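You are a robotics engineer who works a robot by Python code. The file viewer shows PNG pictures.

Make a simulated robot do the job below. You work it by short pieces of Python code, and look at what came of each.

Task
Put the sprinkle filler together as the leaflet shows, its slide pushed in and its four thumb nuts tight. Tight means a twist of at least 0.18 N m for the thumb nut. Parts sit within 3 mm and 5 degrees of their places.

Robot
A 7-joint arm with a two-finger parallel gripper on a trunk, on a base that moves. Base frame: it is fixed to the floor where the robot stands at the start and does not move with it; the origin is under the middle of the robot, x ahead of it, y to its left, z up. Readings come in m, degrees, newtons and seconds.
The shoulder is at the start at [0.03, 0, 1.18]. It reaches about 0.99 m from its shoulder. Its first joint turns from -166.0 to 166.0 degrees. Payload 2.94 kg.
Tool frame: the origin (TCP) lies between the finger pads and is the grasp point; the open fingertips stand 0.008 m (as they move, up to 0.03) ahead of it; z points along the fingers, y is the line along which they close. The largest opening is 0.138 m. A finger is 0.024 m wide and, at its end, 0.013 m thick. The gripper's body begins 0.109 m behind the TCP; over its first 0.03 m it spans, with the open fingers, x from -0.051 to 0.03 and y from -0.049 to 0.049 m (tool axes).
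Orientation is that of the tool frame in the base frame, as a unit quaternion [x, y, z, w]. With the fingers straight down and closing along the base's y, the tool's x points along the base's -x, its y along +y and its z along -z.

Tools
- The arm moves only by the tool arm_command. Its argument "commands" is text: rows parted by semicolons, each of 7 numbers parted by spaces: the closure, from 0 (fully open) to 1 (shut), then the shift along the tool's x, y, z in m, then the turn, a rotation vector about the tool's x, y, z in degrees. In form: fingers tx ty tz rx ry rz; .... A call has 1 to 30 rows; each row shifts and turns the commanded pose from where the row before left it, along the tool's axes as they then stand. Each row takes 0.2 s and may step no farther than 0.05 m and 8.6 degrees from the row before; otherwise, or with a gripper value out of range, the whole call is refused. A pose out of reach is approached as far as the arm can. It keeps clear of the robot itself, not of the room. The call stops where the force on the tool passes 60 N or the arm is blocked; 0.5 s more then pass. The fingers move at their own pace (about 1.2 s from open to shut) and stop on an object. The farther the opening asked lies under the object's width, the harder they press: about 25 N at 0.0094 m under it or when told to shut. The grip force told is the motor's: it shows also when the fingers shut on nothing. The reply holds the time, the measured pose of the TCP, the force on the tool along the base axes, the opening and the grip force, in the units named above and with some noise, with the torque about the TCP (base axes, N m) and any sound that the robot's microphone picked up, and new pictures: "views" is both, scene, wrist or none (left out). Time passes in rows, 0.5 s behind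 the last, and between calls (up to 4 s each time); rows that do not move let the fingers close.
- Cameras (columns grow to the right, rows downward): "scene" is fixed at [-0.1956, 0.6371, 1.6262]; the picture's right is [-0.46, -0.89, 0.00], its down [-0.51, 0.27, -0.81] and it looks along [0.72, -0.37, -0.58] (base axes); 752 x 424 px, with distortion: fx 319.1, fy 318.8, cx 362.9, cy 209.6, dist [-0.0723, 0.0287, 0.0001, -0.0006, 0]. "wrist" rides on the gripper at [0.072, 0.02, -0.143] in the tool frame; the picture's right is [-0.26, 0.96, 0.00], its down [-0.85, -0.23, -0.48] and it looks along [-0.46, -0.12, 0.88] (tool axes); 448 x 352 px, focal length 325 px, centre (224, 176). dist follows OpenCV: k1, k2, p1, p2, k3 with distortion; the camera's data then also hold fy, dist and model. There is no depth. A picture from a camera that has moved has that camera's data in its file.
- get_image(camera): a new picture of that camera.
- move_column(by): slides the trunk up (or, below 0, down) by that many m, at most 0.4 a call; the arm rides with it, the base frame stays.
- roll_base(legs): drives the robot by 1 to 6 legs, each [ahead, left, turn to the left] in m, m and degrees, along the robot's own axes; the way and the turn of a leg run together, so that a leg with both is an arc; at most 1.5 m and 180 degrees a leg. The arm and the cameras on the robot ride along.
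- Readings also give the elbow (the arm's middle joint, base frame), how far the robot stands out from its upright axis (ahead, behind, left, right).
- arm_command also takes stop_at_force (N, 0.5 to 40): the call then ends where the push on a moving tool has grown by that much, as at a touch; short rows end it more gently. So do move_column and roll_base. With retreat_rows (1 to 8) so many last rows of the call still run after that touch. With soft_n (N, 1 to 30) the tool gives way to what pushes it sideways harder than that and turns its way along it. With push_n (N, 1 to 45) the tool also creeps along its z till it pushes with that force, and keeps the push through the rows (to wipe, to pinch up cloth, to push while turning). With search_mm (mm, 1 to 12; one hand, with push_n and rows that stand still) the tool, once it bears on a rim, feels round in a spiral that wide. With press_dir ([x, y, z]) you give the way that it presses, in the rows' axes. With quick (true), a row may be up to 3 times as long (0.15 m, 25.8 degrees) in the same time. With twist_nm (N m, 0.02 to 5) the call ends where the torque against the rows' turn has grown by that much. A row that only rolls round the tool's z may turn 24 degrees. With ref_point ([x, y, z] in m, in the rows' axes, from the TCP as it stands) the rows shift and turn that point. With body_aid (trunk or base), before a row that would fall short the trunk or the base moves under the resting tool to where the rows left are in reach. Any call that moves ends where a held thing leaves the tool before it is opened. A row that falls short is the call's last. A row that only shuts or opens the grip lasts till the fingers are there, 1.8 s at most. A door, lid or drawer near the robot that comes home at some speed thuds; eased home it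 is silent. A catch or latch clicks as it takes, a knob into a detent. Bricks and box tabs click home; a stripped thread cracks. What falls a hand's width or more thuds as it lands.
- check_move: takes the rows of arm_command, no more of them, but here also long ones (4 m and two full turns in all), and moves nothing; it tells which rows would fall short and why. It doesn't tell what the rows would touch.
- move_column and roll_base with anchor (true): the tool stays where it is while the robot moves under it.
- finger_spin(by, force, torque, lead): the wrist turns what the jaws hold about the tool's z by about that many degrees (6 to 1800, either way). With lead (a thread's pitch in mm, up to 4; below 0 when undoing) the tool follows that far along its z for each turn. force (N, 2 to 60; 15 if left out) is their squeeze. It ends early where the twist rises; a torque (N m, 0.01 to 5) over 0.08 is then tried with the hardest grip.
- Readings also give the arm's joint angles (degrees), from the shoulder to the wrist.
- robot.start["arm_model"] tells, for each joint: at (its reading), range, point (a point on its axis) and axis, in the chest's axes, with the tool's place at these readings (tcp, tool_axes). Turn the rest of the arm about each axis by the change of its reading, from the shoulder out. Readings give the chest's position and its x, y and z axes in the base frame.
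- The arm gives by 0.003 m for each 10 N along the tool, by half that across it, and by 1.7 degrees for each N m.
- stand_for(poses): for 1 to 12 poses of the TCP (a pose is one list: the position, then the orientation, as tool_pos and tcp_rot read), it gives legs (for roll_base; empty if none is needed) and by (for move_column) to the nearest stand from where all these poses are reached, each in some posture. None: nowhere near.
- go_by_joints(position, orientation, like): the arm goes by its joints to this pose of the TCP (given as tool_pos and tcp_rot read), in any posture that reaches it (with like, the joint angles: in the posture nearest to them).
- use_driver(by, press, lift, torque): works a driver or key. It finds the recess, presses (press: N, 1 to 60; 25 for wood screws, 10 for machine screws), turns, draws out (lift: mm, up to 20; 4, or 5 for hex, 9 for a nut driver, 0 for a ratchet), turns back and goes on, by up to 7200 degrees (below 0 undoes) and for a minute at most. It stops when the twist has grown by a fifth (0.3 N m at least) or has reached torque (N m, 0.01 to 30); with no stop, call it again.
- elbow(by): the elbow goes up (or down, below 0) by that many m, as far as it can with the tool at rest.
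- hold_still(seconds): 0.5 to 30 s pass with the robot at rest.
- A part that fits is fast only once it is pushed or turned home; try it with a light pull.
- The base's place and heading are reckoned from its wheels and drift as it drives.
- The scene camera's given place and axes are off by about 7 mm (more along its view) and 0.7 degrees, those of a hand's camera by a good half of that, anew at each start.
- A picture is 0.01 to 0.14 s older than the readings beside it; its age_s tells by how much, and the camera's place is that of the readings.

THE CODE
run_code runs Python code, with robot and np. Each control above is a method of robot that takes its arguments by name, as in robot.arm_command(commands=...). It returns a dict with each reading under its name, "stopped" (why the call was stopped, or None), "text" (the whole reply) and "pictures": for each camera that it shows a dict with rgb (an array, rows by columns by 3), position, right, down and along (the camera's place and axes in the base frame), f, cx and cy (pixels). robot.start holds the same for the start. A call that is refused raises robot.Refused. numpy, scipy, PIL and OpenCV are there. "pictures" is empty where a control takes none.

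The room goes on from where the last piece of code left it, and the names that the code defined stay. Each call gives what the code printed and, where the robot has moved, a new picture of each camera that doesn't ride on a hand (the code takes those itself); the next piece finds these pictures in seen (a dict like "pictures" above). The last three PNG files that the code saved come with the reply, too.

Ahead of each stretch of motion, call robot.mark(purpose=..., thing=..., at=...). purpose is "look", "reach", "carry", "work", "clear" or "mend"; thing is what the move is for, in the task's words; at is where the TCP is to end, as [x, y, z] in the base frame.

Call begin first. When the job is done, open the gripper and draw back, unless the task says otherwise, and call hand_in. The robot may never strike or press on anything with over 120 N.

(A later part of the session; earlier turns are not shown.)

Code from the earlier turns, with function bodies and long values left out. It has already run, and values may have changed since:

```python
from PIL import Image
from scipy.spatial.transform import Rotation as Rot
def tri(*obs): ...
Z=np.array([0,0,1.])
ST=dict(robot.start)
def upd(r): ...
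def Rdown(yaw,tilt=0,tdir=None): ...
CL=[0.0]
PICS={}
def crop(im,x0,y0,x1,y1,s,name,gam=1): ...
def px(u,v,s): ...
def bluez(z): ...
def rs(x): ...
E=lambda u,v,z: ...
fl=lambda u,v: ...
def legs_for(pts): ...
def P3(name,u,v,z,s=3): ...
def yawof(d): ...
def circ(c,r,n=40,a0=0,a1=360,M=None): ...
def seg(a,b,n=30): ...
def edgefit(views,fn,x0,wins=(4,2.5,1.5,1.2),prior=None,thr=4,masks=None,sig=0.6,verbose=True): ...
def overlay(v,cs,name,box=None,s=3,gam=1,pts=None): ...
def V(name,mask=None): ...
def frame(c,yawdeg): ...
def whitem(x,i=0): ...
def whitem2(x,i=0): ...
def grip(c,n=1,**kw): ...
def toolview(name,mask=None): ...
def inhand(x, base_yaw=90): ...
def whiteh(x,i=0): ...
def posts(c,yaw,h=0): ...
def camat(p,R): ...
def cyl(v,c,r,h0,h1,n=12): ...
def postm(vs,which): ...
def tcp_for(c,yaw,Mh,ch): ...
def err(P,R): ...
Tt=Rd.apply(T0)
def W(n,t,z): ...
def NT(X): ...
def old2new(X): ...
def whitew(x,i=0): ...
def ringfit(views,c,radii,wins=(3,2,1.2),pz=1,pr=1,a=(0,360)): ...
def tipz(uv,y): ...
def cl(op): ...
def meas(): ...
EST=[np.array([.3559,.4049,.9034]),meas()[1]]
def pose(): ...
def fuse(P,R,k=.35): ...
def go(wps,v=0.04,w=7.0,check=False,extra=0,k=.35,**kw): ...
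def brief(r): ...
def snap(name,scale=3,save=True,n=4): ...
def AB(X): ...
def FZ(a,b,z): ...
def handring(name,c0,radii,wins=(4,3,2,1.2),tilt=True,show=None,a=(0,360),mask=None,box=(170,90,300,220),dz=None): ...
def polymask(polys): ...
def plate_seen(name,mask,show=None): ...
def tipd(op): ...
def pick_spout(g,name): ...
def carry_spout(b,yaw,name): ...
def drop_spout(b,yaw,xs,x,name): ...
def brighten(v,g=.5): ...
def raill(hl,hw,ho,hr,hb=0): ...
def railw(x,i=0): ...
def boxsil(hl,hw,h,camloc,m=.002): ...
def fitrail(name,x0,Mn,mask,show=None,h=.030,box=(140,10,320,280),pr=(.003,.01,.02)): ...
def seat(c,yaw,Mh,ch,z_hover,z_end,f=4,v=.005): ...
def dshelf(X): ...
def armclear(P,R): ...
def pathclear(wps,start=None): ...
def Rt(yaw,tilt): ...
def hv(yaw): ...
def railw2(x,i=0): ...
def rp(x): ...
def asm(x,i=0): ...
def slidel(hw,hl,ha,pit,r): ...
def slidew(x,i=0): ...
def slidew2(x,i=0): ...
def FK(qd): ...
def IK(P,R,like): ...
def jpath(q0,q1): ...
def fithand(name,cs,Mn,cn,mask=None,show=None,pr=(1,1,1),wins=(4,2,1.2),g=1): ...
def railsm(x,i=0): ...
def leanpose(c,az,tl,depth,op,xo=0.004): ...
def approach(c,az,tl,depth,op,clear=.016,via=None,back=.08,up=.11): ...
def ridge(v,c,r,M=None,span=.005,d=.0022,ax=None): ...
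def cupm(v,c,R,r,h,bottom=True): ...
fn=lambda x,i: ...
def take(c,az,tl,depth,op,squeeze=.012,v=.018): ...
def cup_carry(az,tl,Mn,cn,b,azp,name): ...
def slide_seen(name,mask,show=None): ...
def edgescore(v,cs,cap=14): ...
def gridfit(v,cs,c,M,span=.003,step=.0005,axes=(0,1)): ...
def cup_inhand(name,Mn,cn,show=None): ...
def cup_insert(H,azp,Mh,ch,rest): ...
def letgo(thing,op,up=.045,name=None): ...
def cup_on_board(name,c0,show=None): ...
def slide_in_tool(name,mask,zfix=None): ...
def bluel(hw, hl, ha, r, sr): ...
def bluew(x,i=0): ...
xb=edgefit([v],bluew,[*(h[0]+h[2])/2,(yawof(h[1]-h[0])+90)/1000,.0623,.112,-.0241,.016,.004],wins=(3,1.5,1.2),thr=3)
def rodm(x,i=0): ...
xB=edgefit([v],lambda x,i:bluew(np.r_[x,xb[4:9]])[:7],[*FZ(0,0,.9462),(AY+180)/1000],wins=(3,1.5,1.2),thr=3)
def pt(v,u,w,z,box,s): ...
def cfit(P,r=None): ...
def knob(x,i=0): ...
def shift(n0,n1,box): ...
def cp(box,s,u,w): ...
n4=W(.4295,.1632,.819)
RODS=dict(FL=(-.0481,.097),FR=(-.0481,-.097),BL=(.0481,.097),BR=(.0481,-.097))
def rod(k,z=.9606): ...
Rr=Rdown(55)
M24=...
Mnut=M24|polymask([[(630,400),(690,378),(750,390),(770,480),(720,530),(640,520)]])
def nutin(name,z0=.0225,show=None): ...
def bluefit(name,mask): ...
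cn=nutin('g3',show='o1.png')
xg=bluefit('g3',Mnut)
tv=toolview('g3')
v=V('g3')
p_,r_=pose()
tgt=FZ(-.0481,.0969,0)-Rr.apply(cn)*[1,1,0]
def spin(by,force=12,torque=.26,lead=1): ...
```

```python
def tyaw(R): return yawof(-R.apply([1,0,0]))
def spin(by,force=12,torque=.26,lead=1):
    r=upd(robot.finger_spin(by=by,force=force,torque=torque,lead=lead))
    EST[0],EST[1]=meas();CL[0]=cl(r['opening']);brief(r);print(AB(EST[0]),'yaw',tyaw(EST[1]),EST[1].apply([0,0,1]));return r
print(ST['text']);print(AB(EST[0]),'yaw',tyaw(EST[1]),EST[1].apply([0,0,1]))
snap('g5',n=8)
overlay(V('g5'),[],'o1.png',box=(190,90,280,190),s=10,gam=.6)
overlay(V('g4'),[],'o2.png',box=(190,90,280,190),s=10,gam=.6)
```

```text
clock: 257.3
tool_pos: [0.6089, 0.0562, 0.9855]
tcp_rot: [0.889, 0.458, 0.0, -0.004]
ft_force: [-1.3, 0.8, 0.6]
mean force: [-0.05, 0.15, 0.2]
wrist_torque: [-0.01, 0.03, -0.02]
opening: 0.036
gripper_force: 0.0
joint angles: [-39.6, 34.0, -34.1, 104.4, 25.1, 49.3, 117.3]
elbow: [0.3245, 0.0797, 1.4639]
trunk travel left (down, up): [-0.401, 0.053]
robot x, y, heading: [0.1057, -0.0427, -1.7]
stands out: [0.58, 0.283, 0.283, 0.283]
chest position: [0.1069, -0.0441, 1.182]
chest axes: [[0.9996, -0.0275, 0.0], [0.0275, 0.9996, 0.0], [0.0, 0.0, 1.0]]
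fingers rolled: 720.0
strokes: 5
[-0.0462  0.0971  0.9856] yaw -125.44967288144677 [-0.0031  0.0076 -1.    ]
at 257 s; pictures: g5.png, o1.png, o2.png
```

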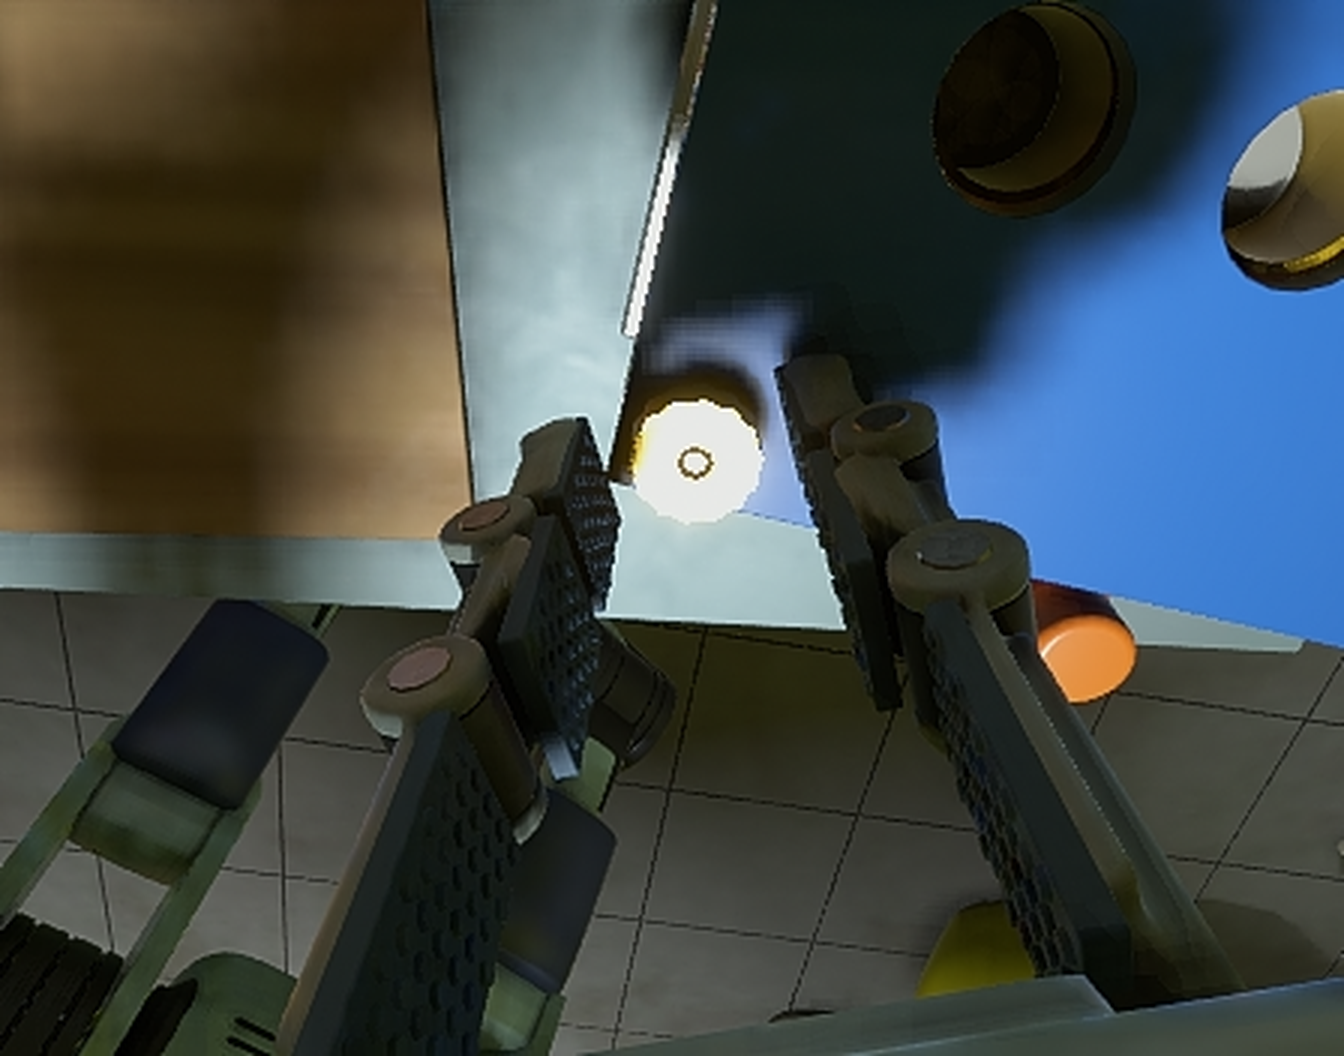

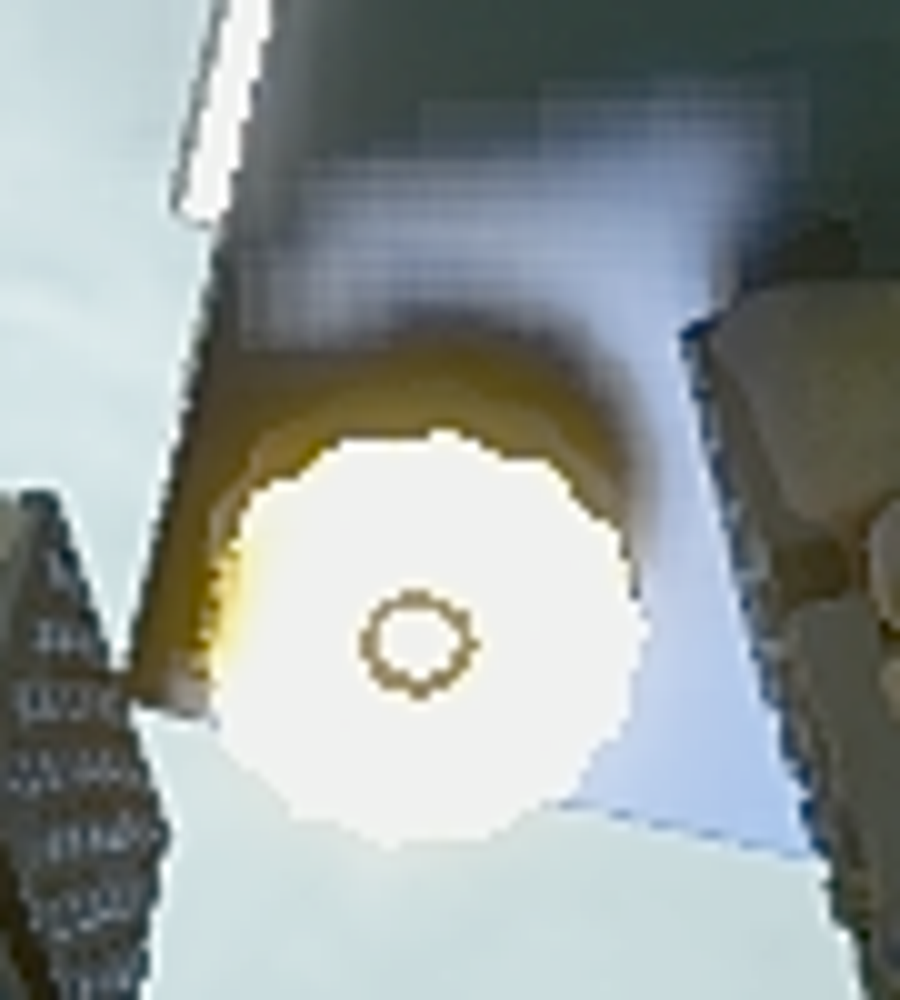

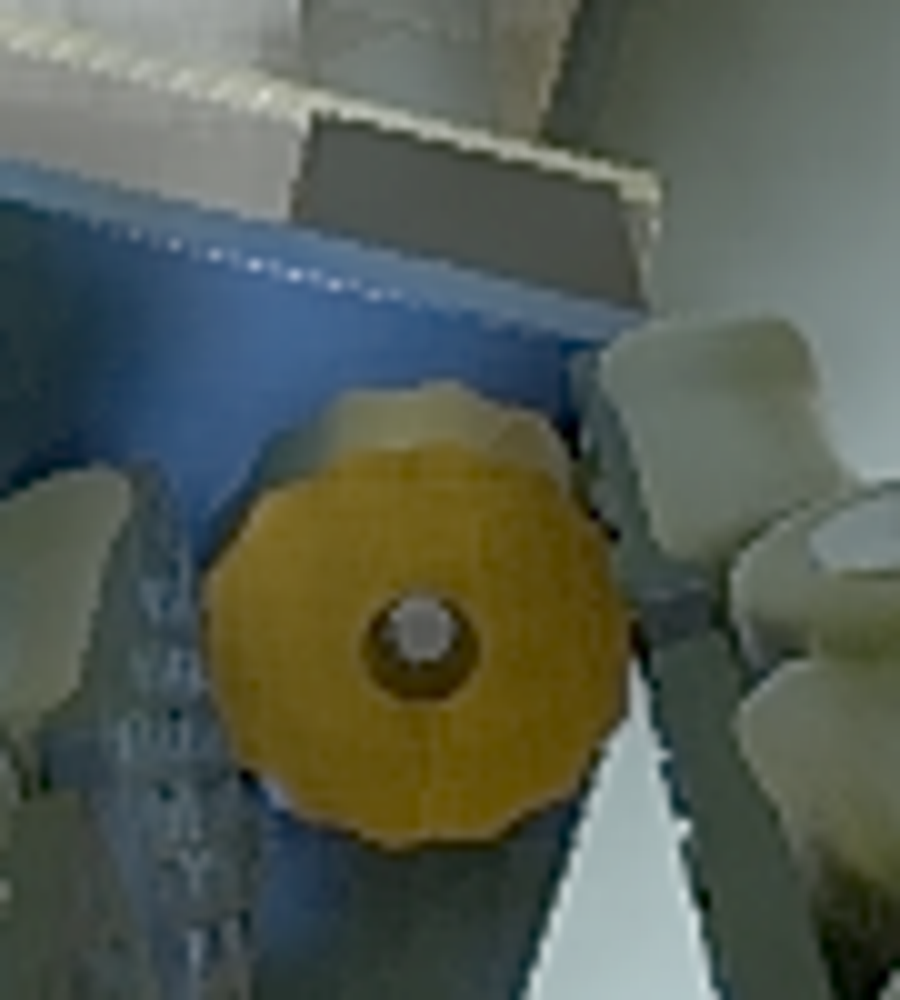

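```python
import datetime;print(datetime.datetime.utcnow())
r=spin(1800)
print(r['text'])
snap('g6',n=8)
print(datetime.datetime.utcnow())
```

```text
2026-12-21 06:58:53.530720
pos [0.6088 0.0569 0.9835] NT [ 0.5293 -0.3215  0.9835] F [0.2, 0.0, 0.0] M [-0.03, 0.01, 0.01] open 0.036 gf 0.1 J [-32  32 -24 104  19  48 103] t 308.7
  > mean force: [-0.22, 0.22, 0.09]
  > fingers rolled: 745.0
  > strokes: 6
  > stopped: the twist at the wrist rose to the torque asked for
[-0.0465  0.0976  0.9835] yaw -106.25044439524449 [-0.0062  0.0178 -0.9998]
clock: 308.7
tool_pos: [0.6086, 0.0555, 0.9824]
tcp_rot: [0.8, 0.6, 0.003, -0.008]
ft_force: [0.2, 0.0, 0.0]
mean force: [-0.22, 0.22, 0.09]
wrist_torque: [-0.03, 0.01, 0.01]
opening: 0.036
gripper_force: 0.1
joint angles: [-32.2, 32.2, -24.5, 104.3, 18.8, 47.7, 102.8]
elbow: [0.3327, 0.0569, 1.4709]
trunk travel left (down, up): [-0.401, 0.053]
robot x, y, heading: [0.1057, -0.0427, -1.7]
stands out: [0.56, 0.283, 0.283, 0.283]
chest position: [0.1069, -0.0441, 1.182]
chest axes: [[0.9996, -0.0275, 0.0], [0.0275, 0.9996, 0.0], [0.0, 0.0, 1.0]]
fingers rolled: 745.0
strokes: 6
stopped: the twist at the wrist rose to the torque asked for
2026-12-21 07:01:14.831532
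at 309 s; pictures: scene, g6.png
```

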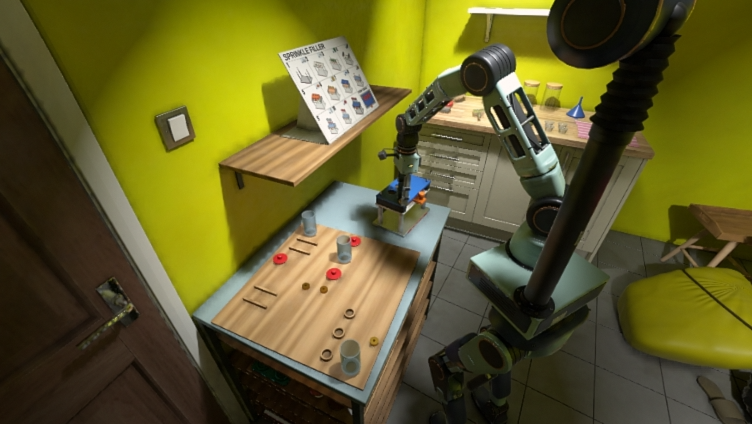

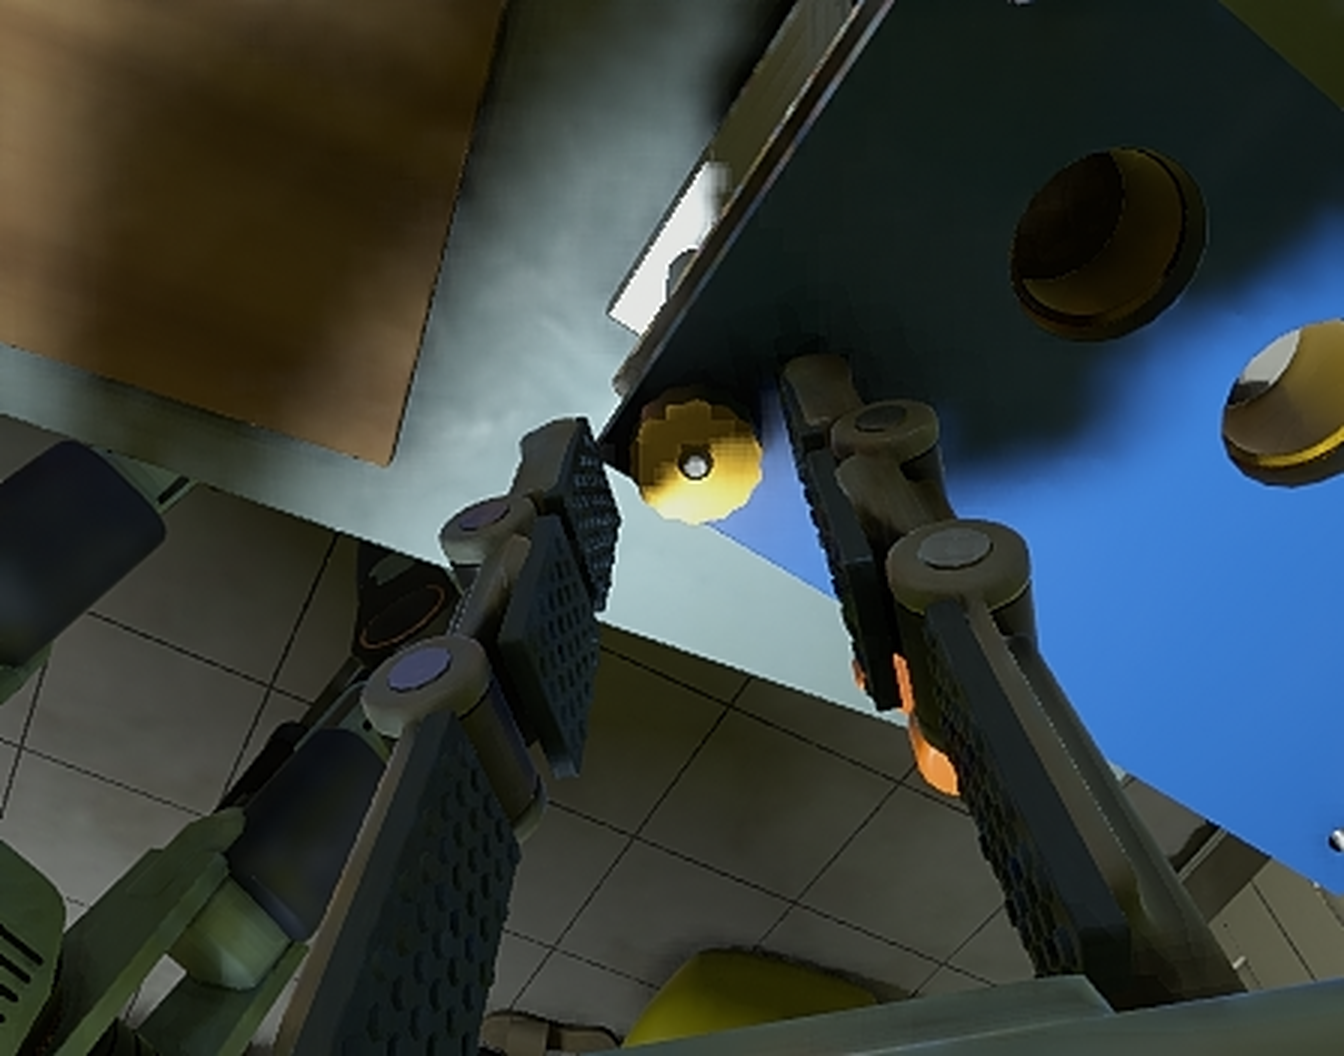

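```python
M36=polymask([[(510,430),(590,410),(625,510),(585,780),(545,830),(490,1056),(265,1056),(355,690),(435,520)],[(770,360),(850,345),(945,415),(1040,600),(1255,990),(1344,960),(1344,1056),(580,1056),(1030,975),(870,710),(790,500)]])
M36n=M36|polymask([[(630,400),(690,378),(750,390),(770,480),(720,530),(640,520)]])
for nm,us in dict(g5=[(1036,110),(1313,190)],g6=[(1108,243),(1310,404)]).items():
    print(nm,[AB(P3(nm,*u,.9475)) for u in us])
print(AB(P3('g5',612,481,.9475)),AB(P3('g6',603,457,.9475)),AB(P3('g5',1300,645,.9475)),AB(P3('g6',1344,893,.9475)),AB(P3('g6',1000,690,.9475)))
x5=bluefit('g5',M36n)
overlay(V('g5'),bluew(np.r_[xB,xb[4:9]]),'o1.png')
overlay(V('g6'),bluew(np.r_[xB,xb[4:9]]),'o2.png')
s=robot.get_image(camera='scene')['pictures']['scene']['rgb']
crop(s,250,60,560,300,4,'sc.png')
```

```text
g5 [array([0.0252, 0.0555, 0.9475]), array([0.0247, 0.0027, 0.9475])]
g6 [array([0.0252, 0.0569, 0.9475]), array([0.0242, 0.0025, 0.9475])]
[-0.0612  0.1114  0.9475] [-0.0607  0.1113  0.9475] [-0.0639 -0.0475  0.9475] [-0.0608 -0.1112  0.9475] [-0.0606  0.0058  0.9475]
fit [ 0.6931 -0.0094  0.9478  0.2057] n [99] med 0.18
blue [0.0003 0.0012 0.9478] 25.678110827299093
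at 309 s; pictures: o1.png, o2.png, sc.png
```

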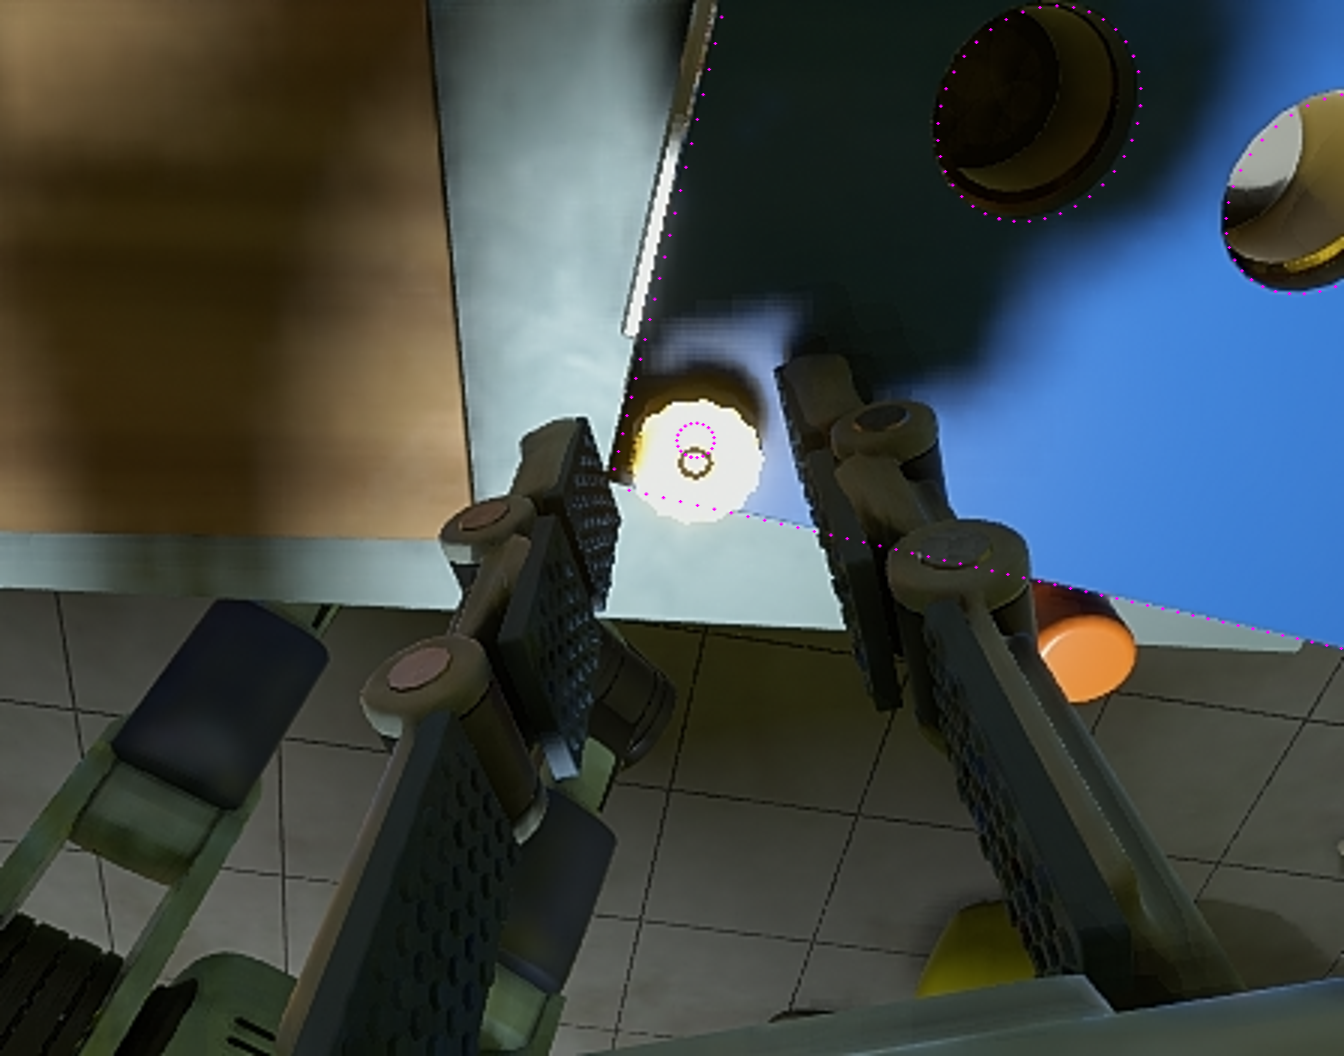

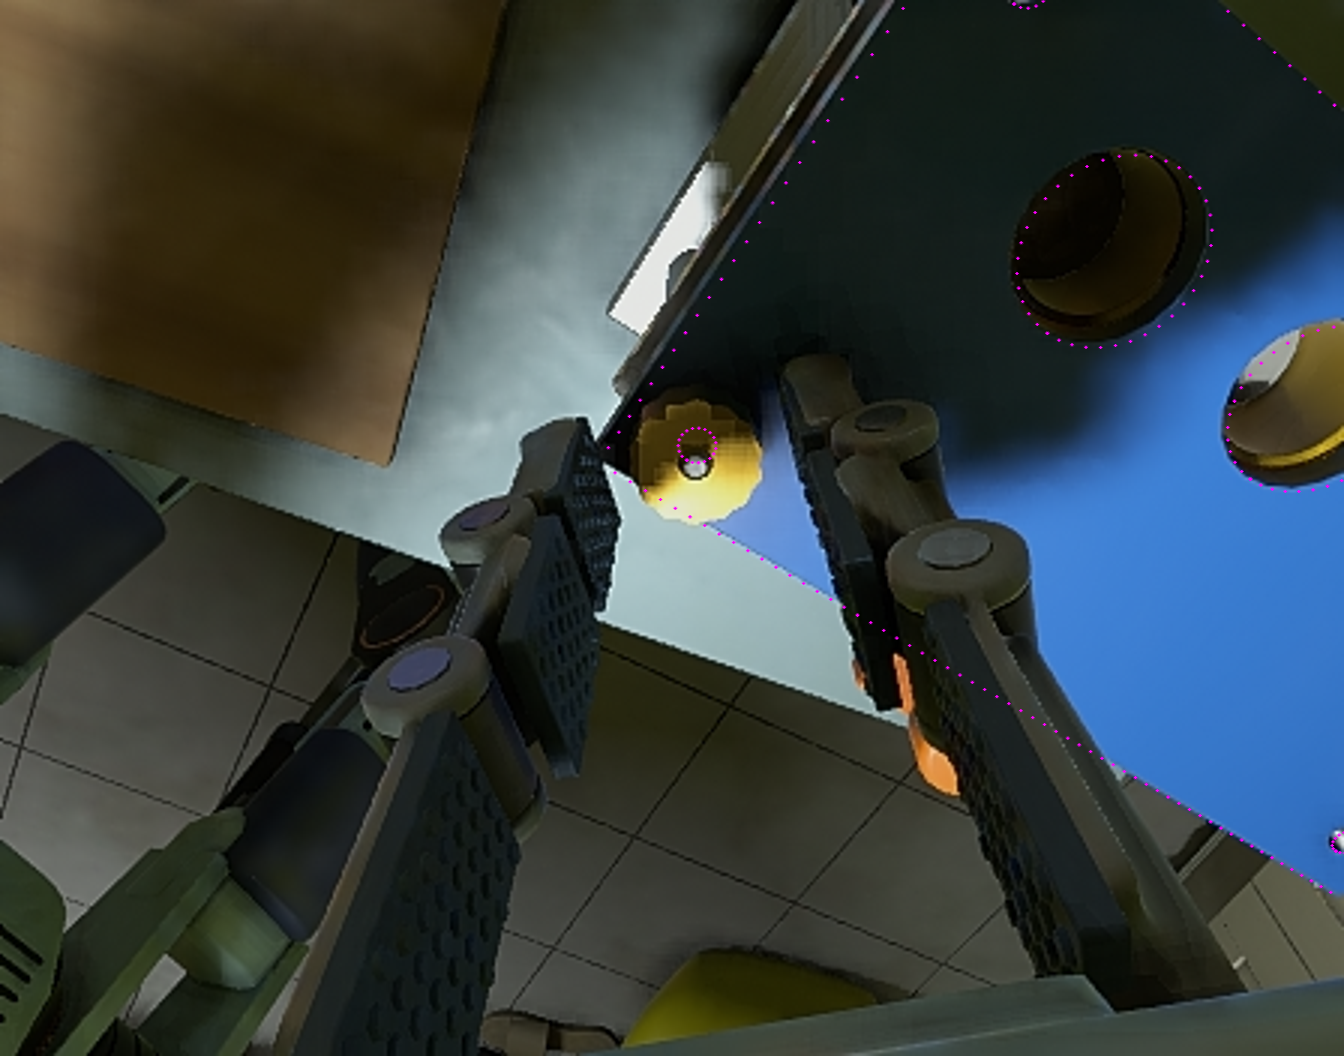

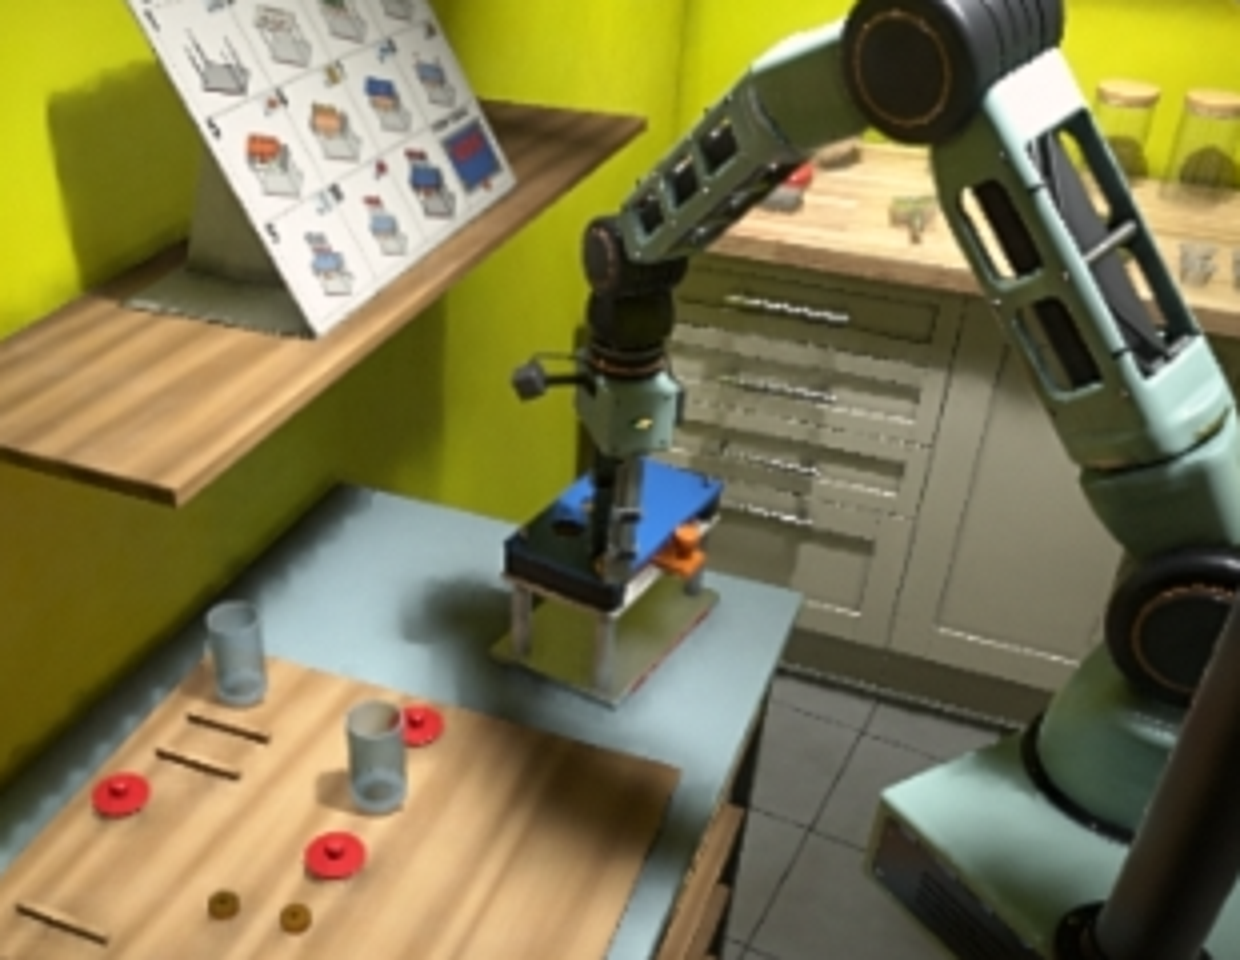

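```python
def platefit(name,mask,x0=None,g=.6,wins=(4,2,1.2),show=None):
    """6-dof fit of the blue plate; returns the view re-expressed so that the plate is at its nominal pose"""
    v=brighten(V(name,mask),g);c0=np.array(xB[:3]);cs=bluew(np.r_[xB,xb[4:9]])
    cs=[c for c in cs if np.ptp(c,axis=0).max()>.012]
    def fn(x,i=0):
        M=Rot.from_rotvec(x[3:6]).as_matrix();return [c0+x[:3]+(c-c0)@M.T for c in cs]
    x=edgefit([v],fn,np.zeros(6) if x0 is None else x0,wins=wins,thr=3,prior=[.003,.003,.0015,.004,.004,.02],verbose=False)
    print(name,'plate shift',(x[:3]*1000).round(2),'turn',np.degrees(x[3:]).round(2))
    if show:overlay(v,fn(x),show)
    M=Rot.from_rotvec(x[3:6]).as_matrix();w=V(name,mask);w['position']=c0+M.T@(w['position']-c0-x[:3])
    for k in('right','down','along'):w[k]=M.T@w[k]
    return w,x
w3,_=platefit('g3',Mnut);w4,_=platefit('g4',Mnut);w5,_=platefit('g5',M36n);w6,_=platefit('g6',M36n,show='o2.png')
overlay(V('g6'),[],'o1.png',box=(190,90,280,190),s=10,gam=.7)
X,e=tri((w3,*cp((190,90),10,413,369)),(w4,*cp((190,90),10,420,629)),(w5,*cp((190,90),10,419,643)));print('rod tip',AB(X),e,'plate top',xB[2])
Image.fromarray(PICS['leaf2']['rgb']).resize((1344,1056),Image.BICUBIC).save('lf.png')
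```

```text
g3 plate shift [-1.87 -0.22  0.16] turn [ 0.03 -1.79 -0.19]
g4 plate shift [-0.68  0.67 -0.08] turn [-0.18 -0.17 -0.36]
g5 plate shift [-0.27  1.32  0.07] turn [ 0.3  -0.03 -0.23]
g6 plate shift [-0.65  1.69 -0.07] turn [-0.03 -0.05 -0.13]
rod tip [-0.0469  0.0961  0.9619] [0.0011, 0.001, 0.0002] plate top 0.947771954916027
at 309 s; pictures: o2.png, o1.png, lf.png
```

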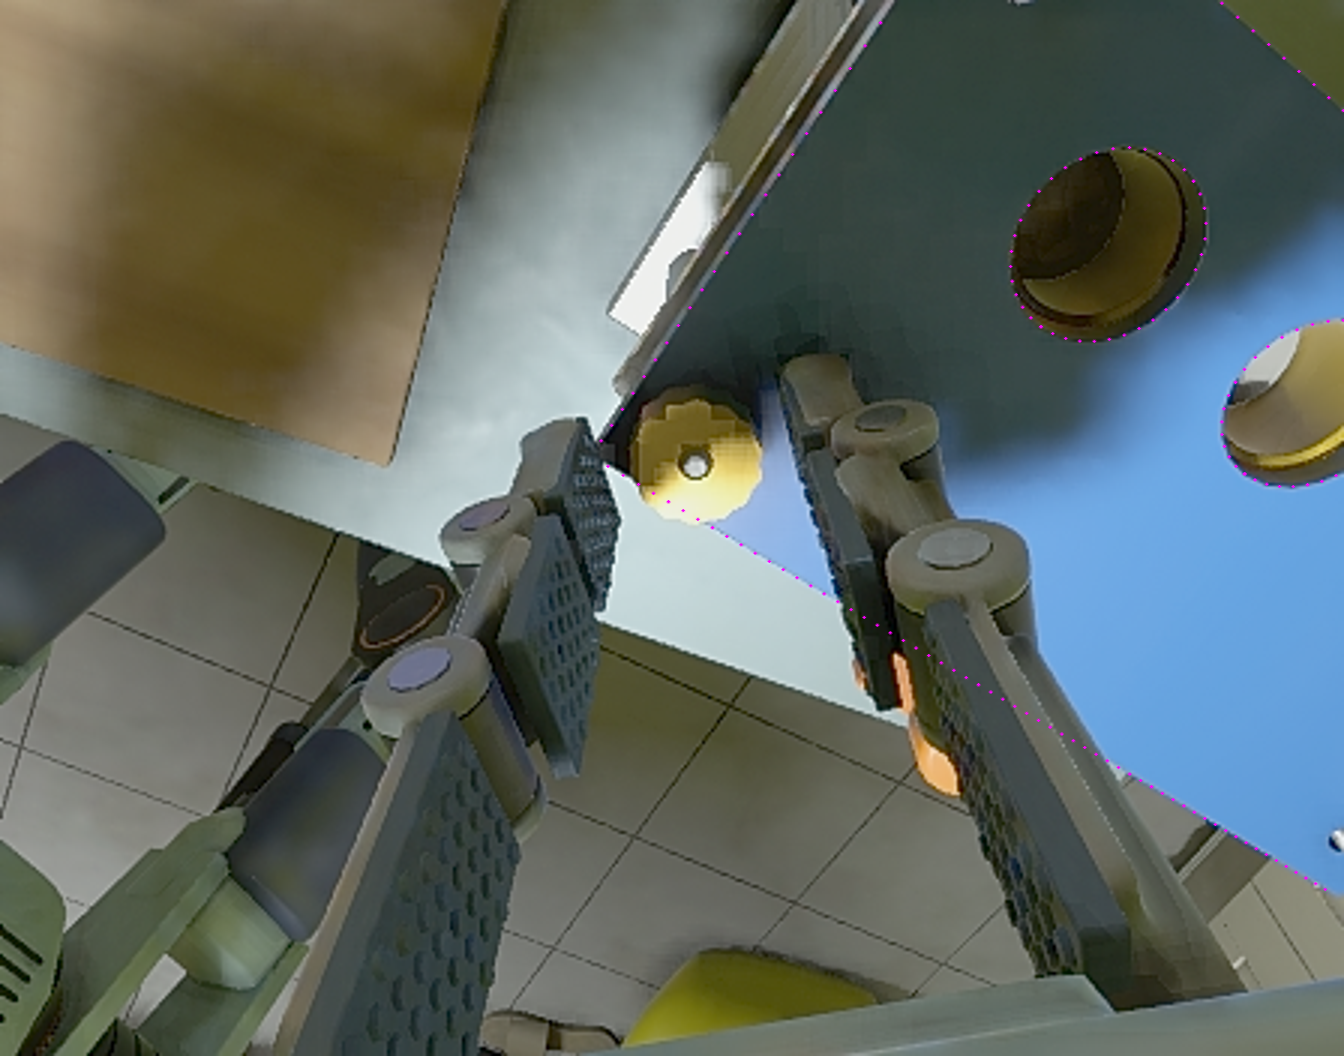

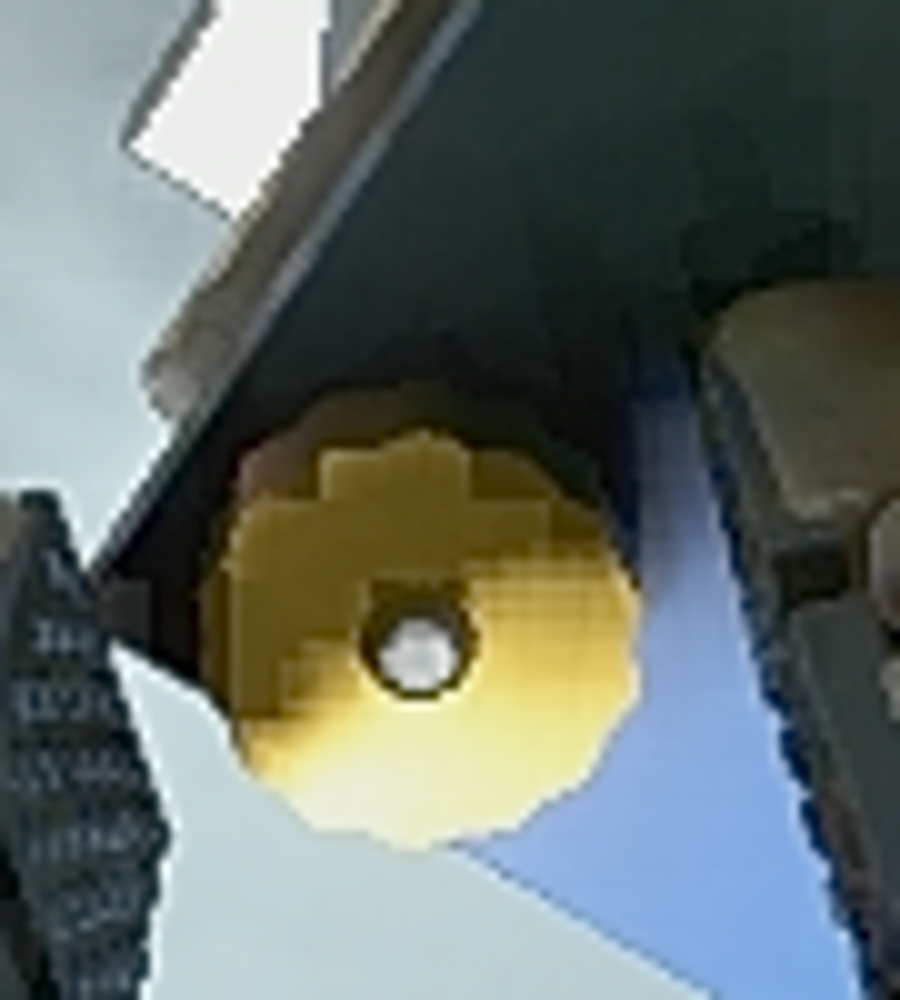

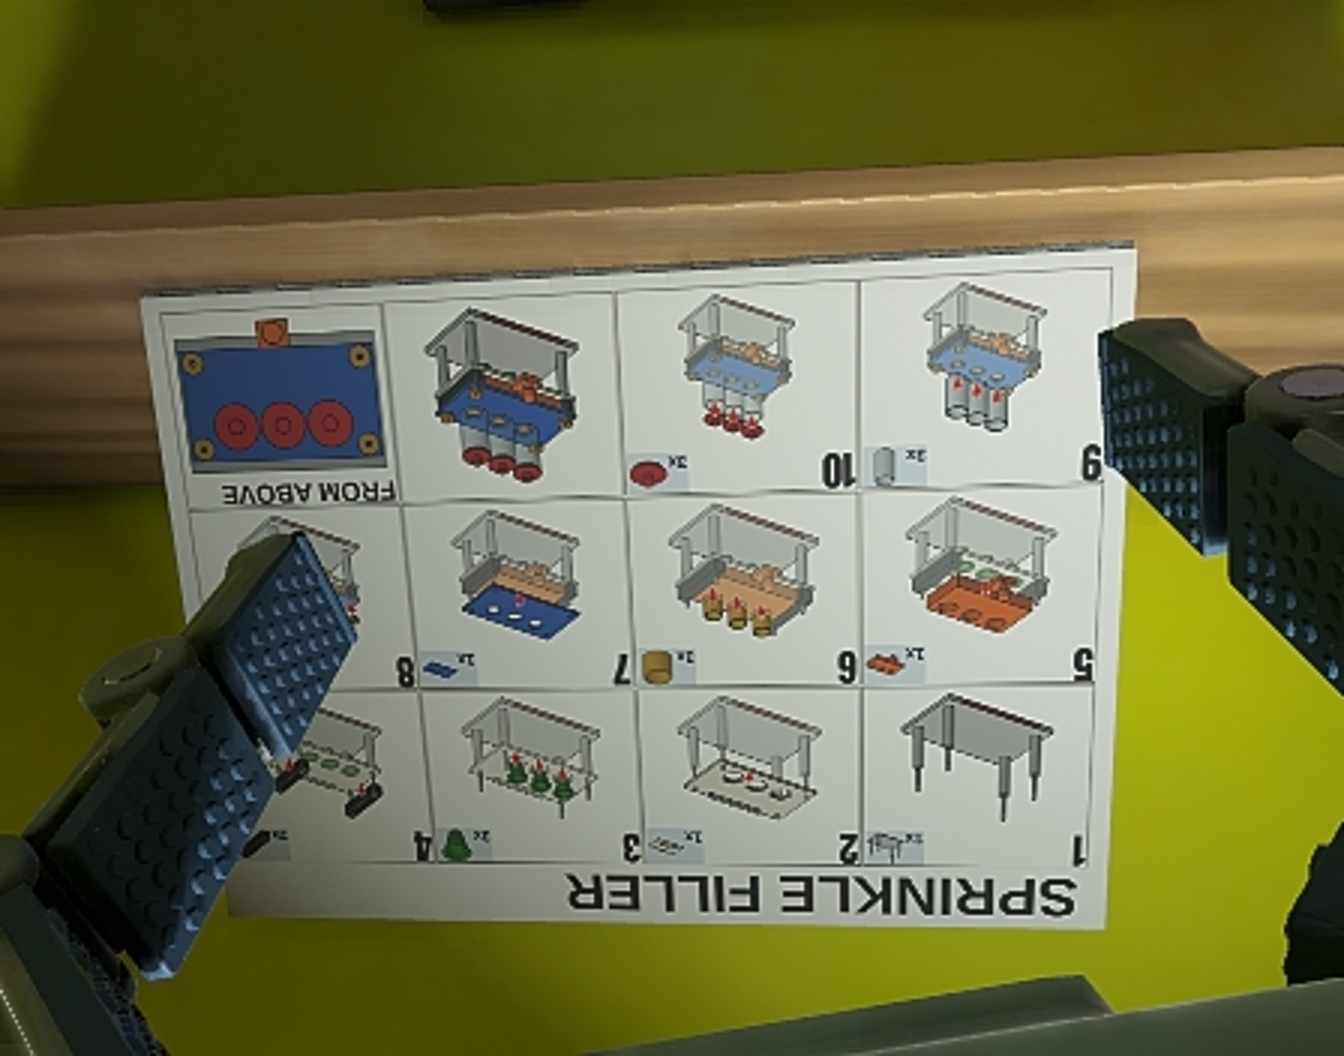

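```python
p_,r_=pose()
robot.mark(purpose='reach',thing='thumb nut',at=(n4+Z*.0225).tolist())
Rn=Rdown(-45)
wps=[(p_+Z*.03,r_,cl(.044)),(W(.50,-.20,1.02),Rdown(-88),None),(W(.44,.10,.97),Rdown(-52),None),(n4+Z*.075,Rn,None),(n4+Z*.049,Rn,None)]
pathclear(wps)
go(wps,v=.042,w=8)
snap('h1',n=12)
```

```text
forearm, hand axis, camera, reach
 [[0.179  0.1697 0.0901 0.4949]
 [0.1905 0.1697 0.0901 0.4949]
 [0.2183 0.198  0.1333 0.4324]
 [0.2639 0.2605 0.2739 0.4437]
 [0.2866 0.2866 0.345  0.4454]]
   innov mm [1.  1.8 0.9] deg [ 0.01 -0.16 -0.2 ]
pos [0.2402 0.3873 0.8683] NT [0.4301 0.1635 0.8683] F [-0.4, 0.0, -0.5] M [0.01, 0.0, 0.03] open 0.044 gf 0.1 J [-79  40  -2 114   2  27 120] t 312.4
at 312 s; pictures: scene, h1.png
```

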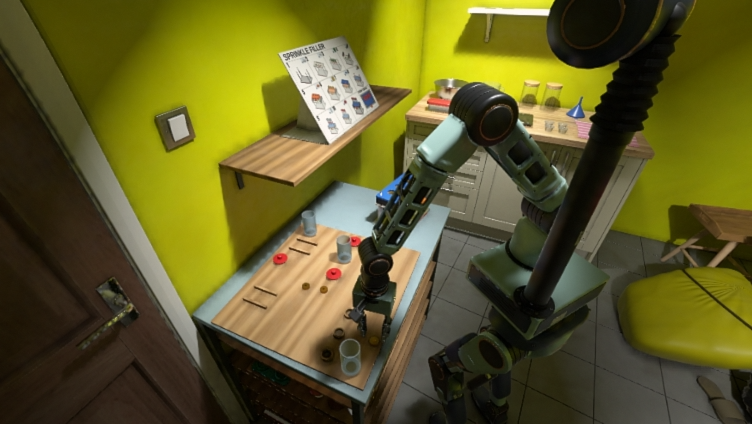

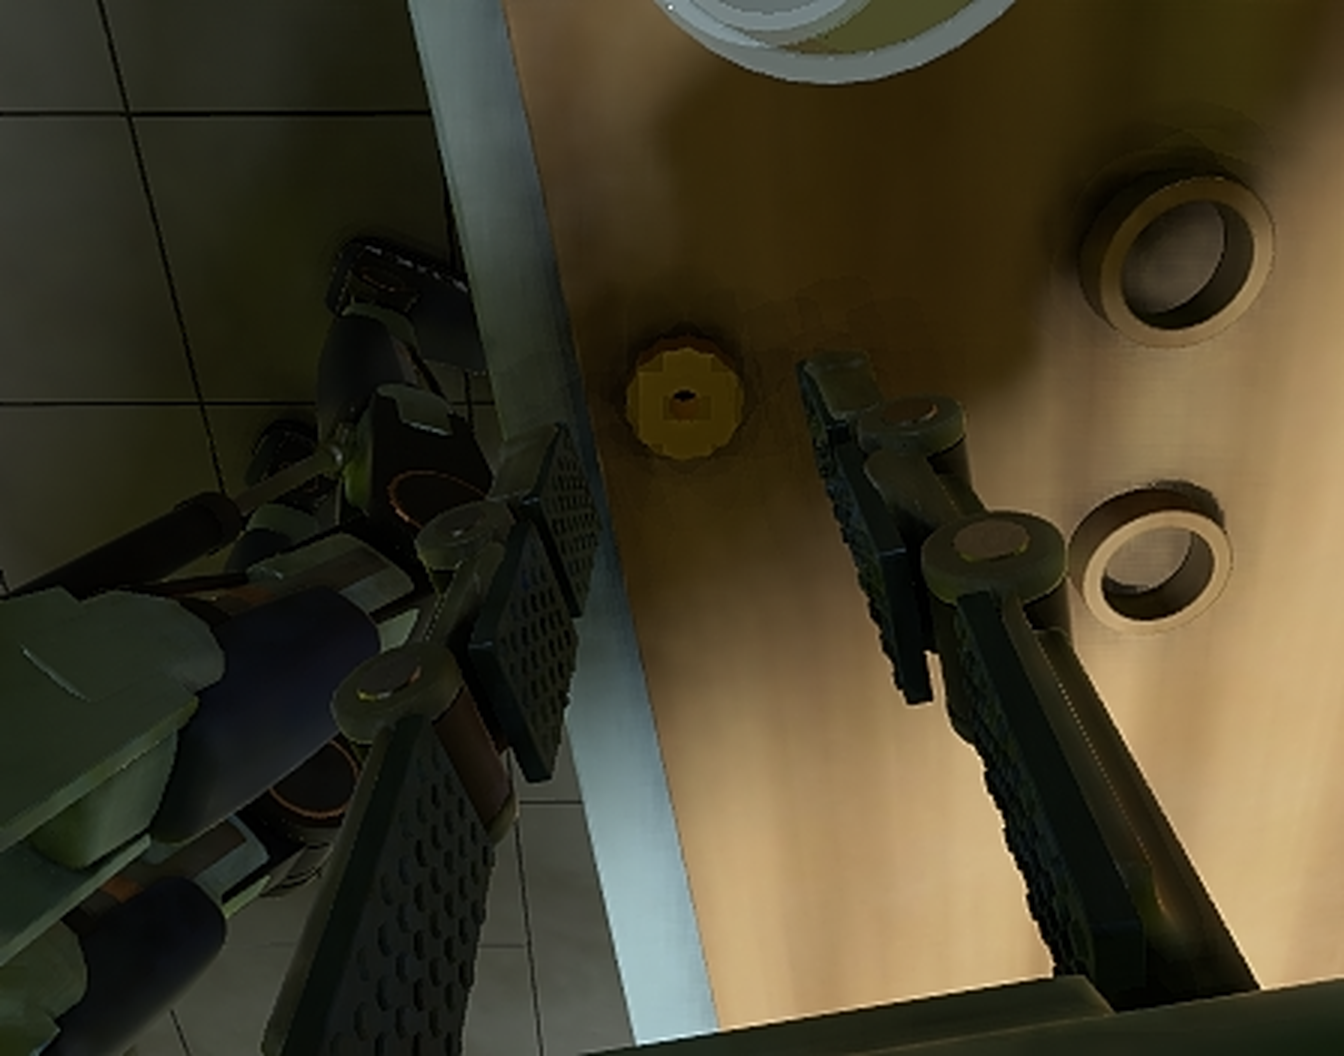

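```python
def nutat(name,u,z=.8192):
    c=P3(name,*u,z);x=edgefit([brighten(V(name),.55)],lambda x,i:[circ([*x,z],.0033,24),circ([*x,z],.01215,56)],c[:2],wins=(1.8,1.2),thr=2.5,verbose=False)
    print('nut',NT(c),NT(np.r_[x,z]));return np.r_[x,z]
c=nutat('h1',(684,404))
print(tri((V('h1'),*px(684,404,3)),(V('g1'),*cp((360,88),14,510,455)),(V('g2'),*px(1259,396,3))))
def picknut(c,R):
    P=c-R.apply([0,-.0003,.0225])
    go([(P+Z*.008,R,cl(.038)),(P,R,None)],v=.015,k=.2);grip(cl(.016))
picknut(c,Rn)
assert .022<ST['opening']<.026
Rr=Rdown(40)
robot.mark(purpose='carry',thing='thumb nut',at=rod('BR',.988).tolist())
p_,r_=pose()
wps=[(p_+Z*.04-Tt*.003,r_,None),(W(.46,-.03,.98),Rdown(-25),None),(W(.53,-.33,1.04),Rdown(15),None),(rod('BR',1.036)+Tt*.04,Rdown(37),None),(rod('BR',1.030),Rr,None)]
pathclear(wps)
go(wps,v=.04,w=8)
snap('h2',n=12)
overlay(V('h2'),[circ(rod(k,.9612),.003,12) for k in RODS],'o1.png',box=(190,90,280,190),s=10,gam=.6)
```

```text
nut [0.4282 0.1651 0.8192] [0.4281 0.1648 0.8192]
(array([0.2389, 0.3873, 0.8172]), [0.001, 0.0006, 0.0004])
   innov mm [0.  1.  0.2] deg [-0.02 -0.07 -0.17]
pos [0.238  0.3876 0.8417] NT [0.4285 0.165  0.8417] F [-0.3, 0.7, -0.5] M [0.02, 0.04, 0.0] open 0.038 gf 0.1 J [-80  43  -2 113   2  24 120] t 313.3
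pos [0.238  0.3876 0.8417] NT [0.4285 0.165  0.8417] F [-0.7, 0.5, -0.4] M [0.04, -0.01, -0.05] open 0.0248 gf 19.8 J [-80  43  -2 113   2  24 120] t 314.0
  > mean force: [0.0, 0.14, -0.1]
forearm, hand axis, camera, reach
 [[0.2881 0.2881 0.3498 0.4491]
 [0.2436 0.238  0.2641 0.4428]
 [0.2019 0.168  0.2397 0.5046]
 [0.1554 0.1118 0.1969 0.6316]
 [0.1513 0.1118 0.1969 0.6547]]
   innov mm [ 0.1 -1.4 -0.5] deg [0.02 0.01 0.11]
pos [ 0.779  -0.0773  1.0298] NT [ 0.586  -0.5307  1.0298] F [0.0, 0.0, 0.1] M [-0.03, -0.01, 0.02] open 0.0248 gf 20.3 J [  3  51   4  58  -3  72 -41] t 318.7
at 319 s; pictures: scene, h2.png, o1.png
```

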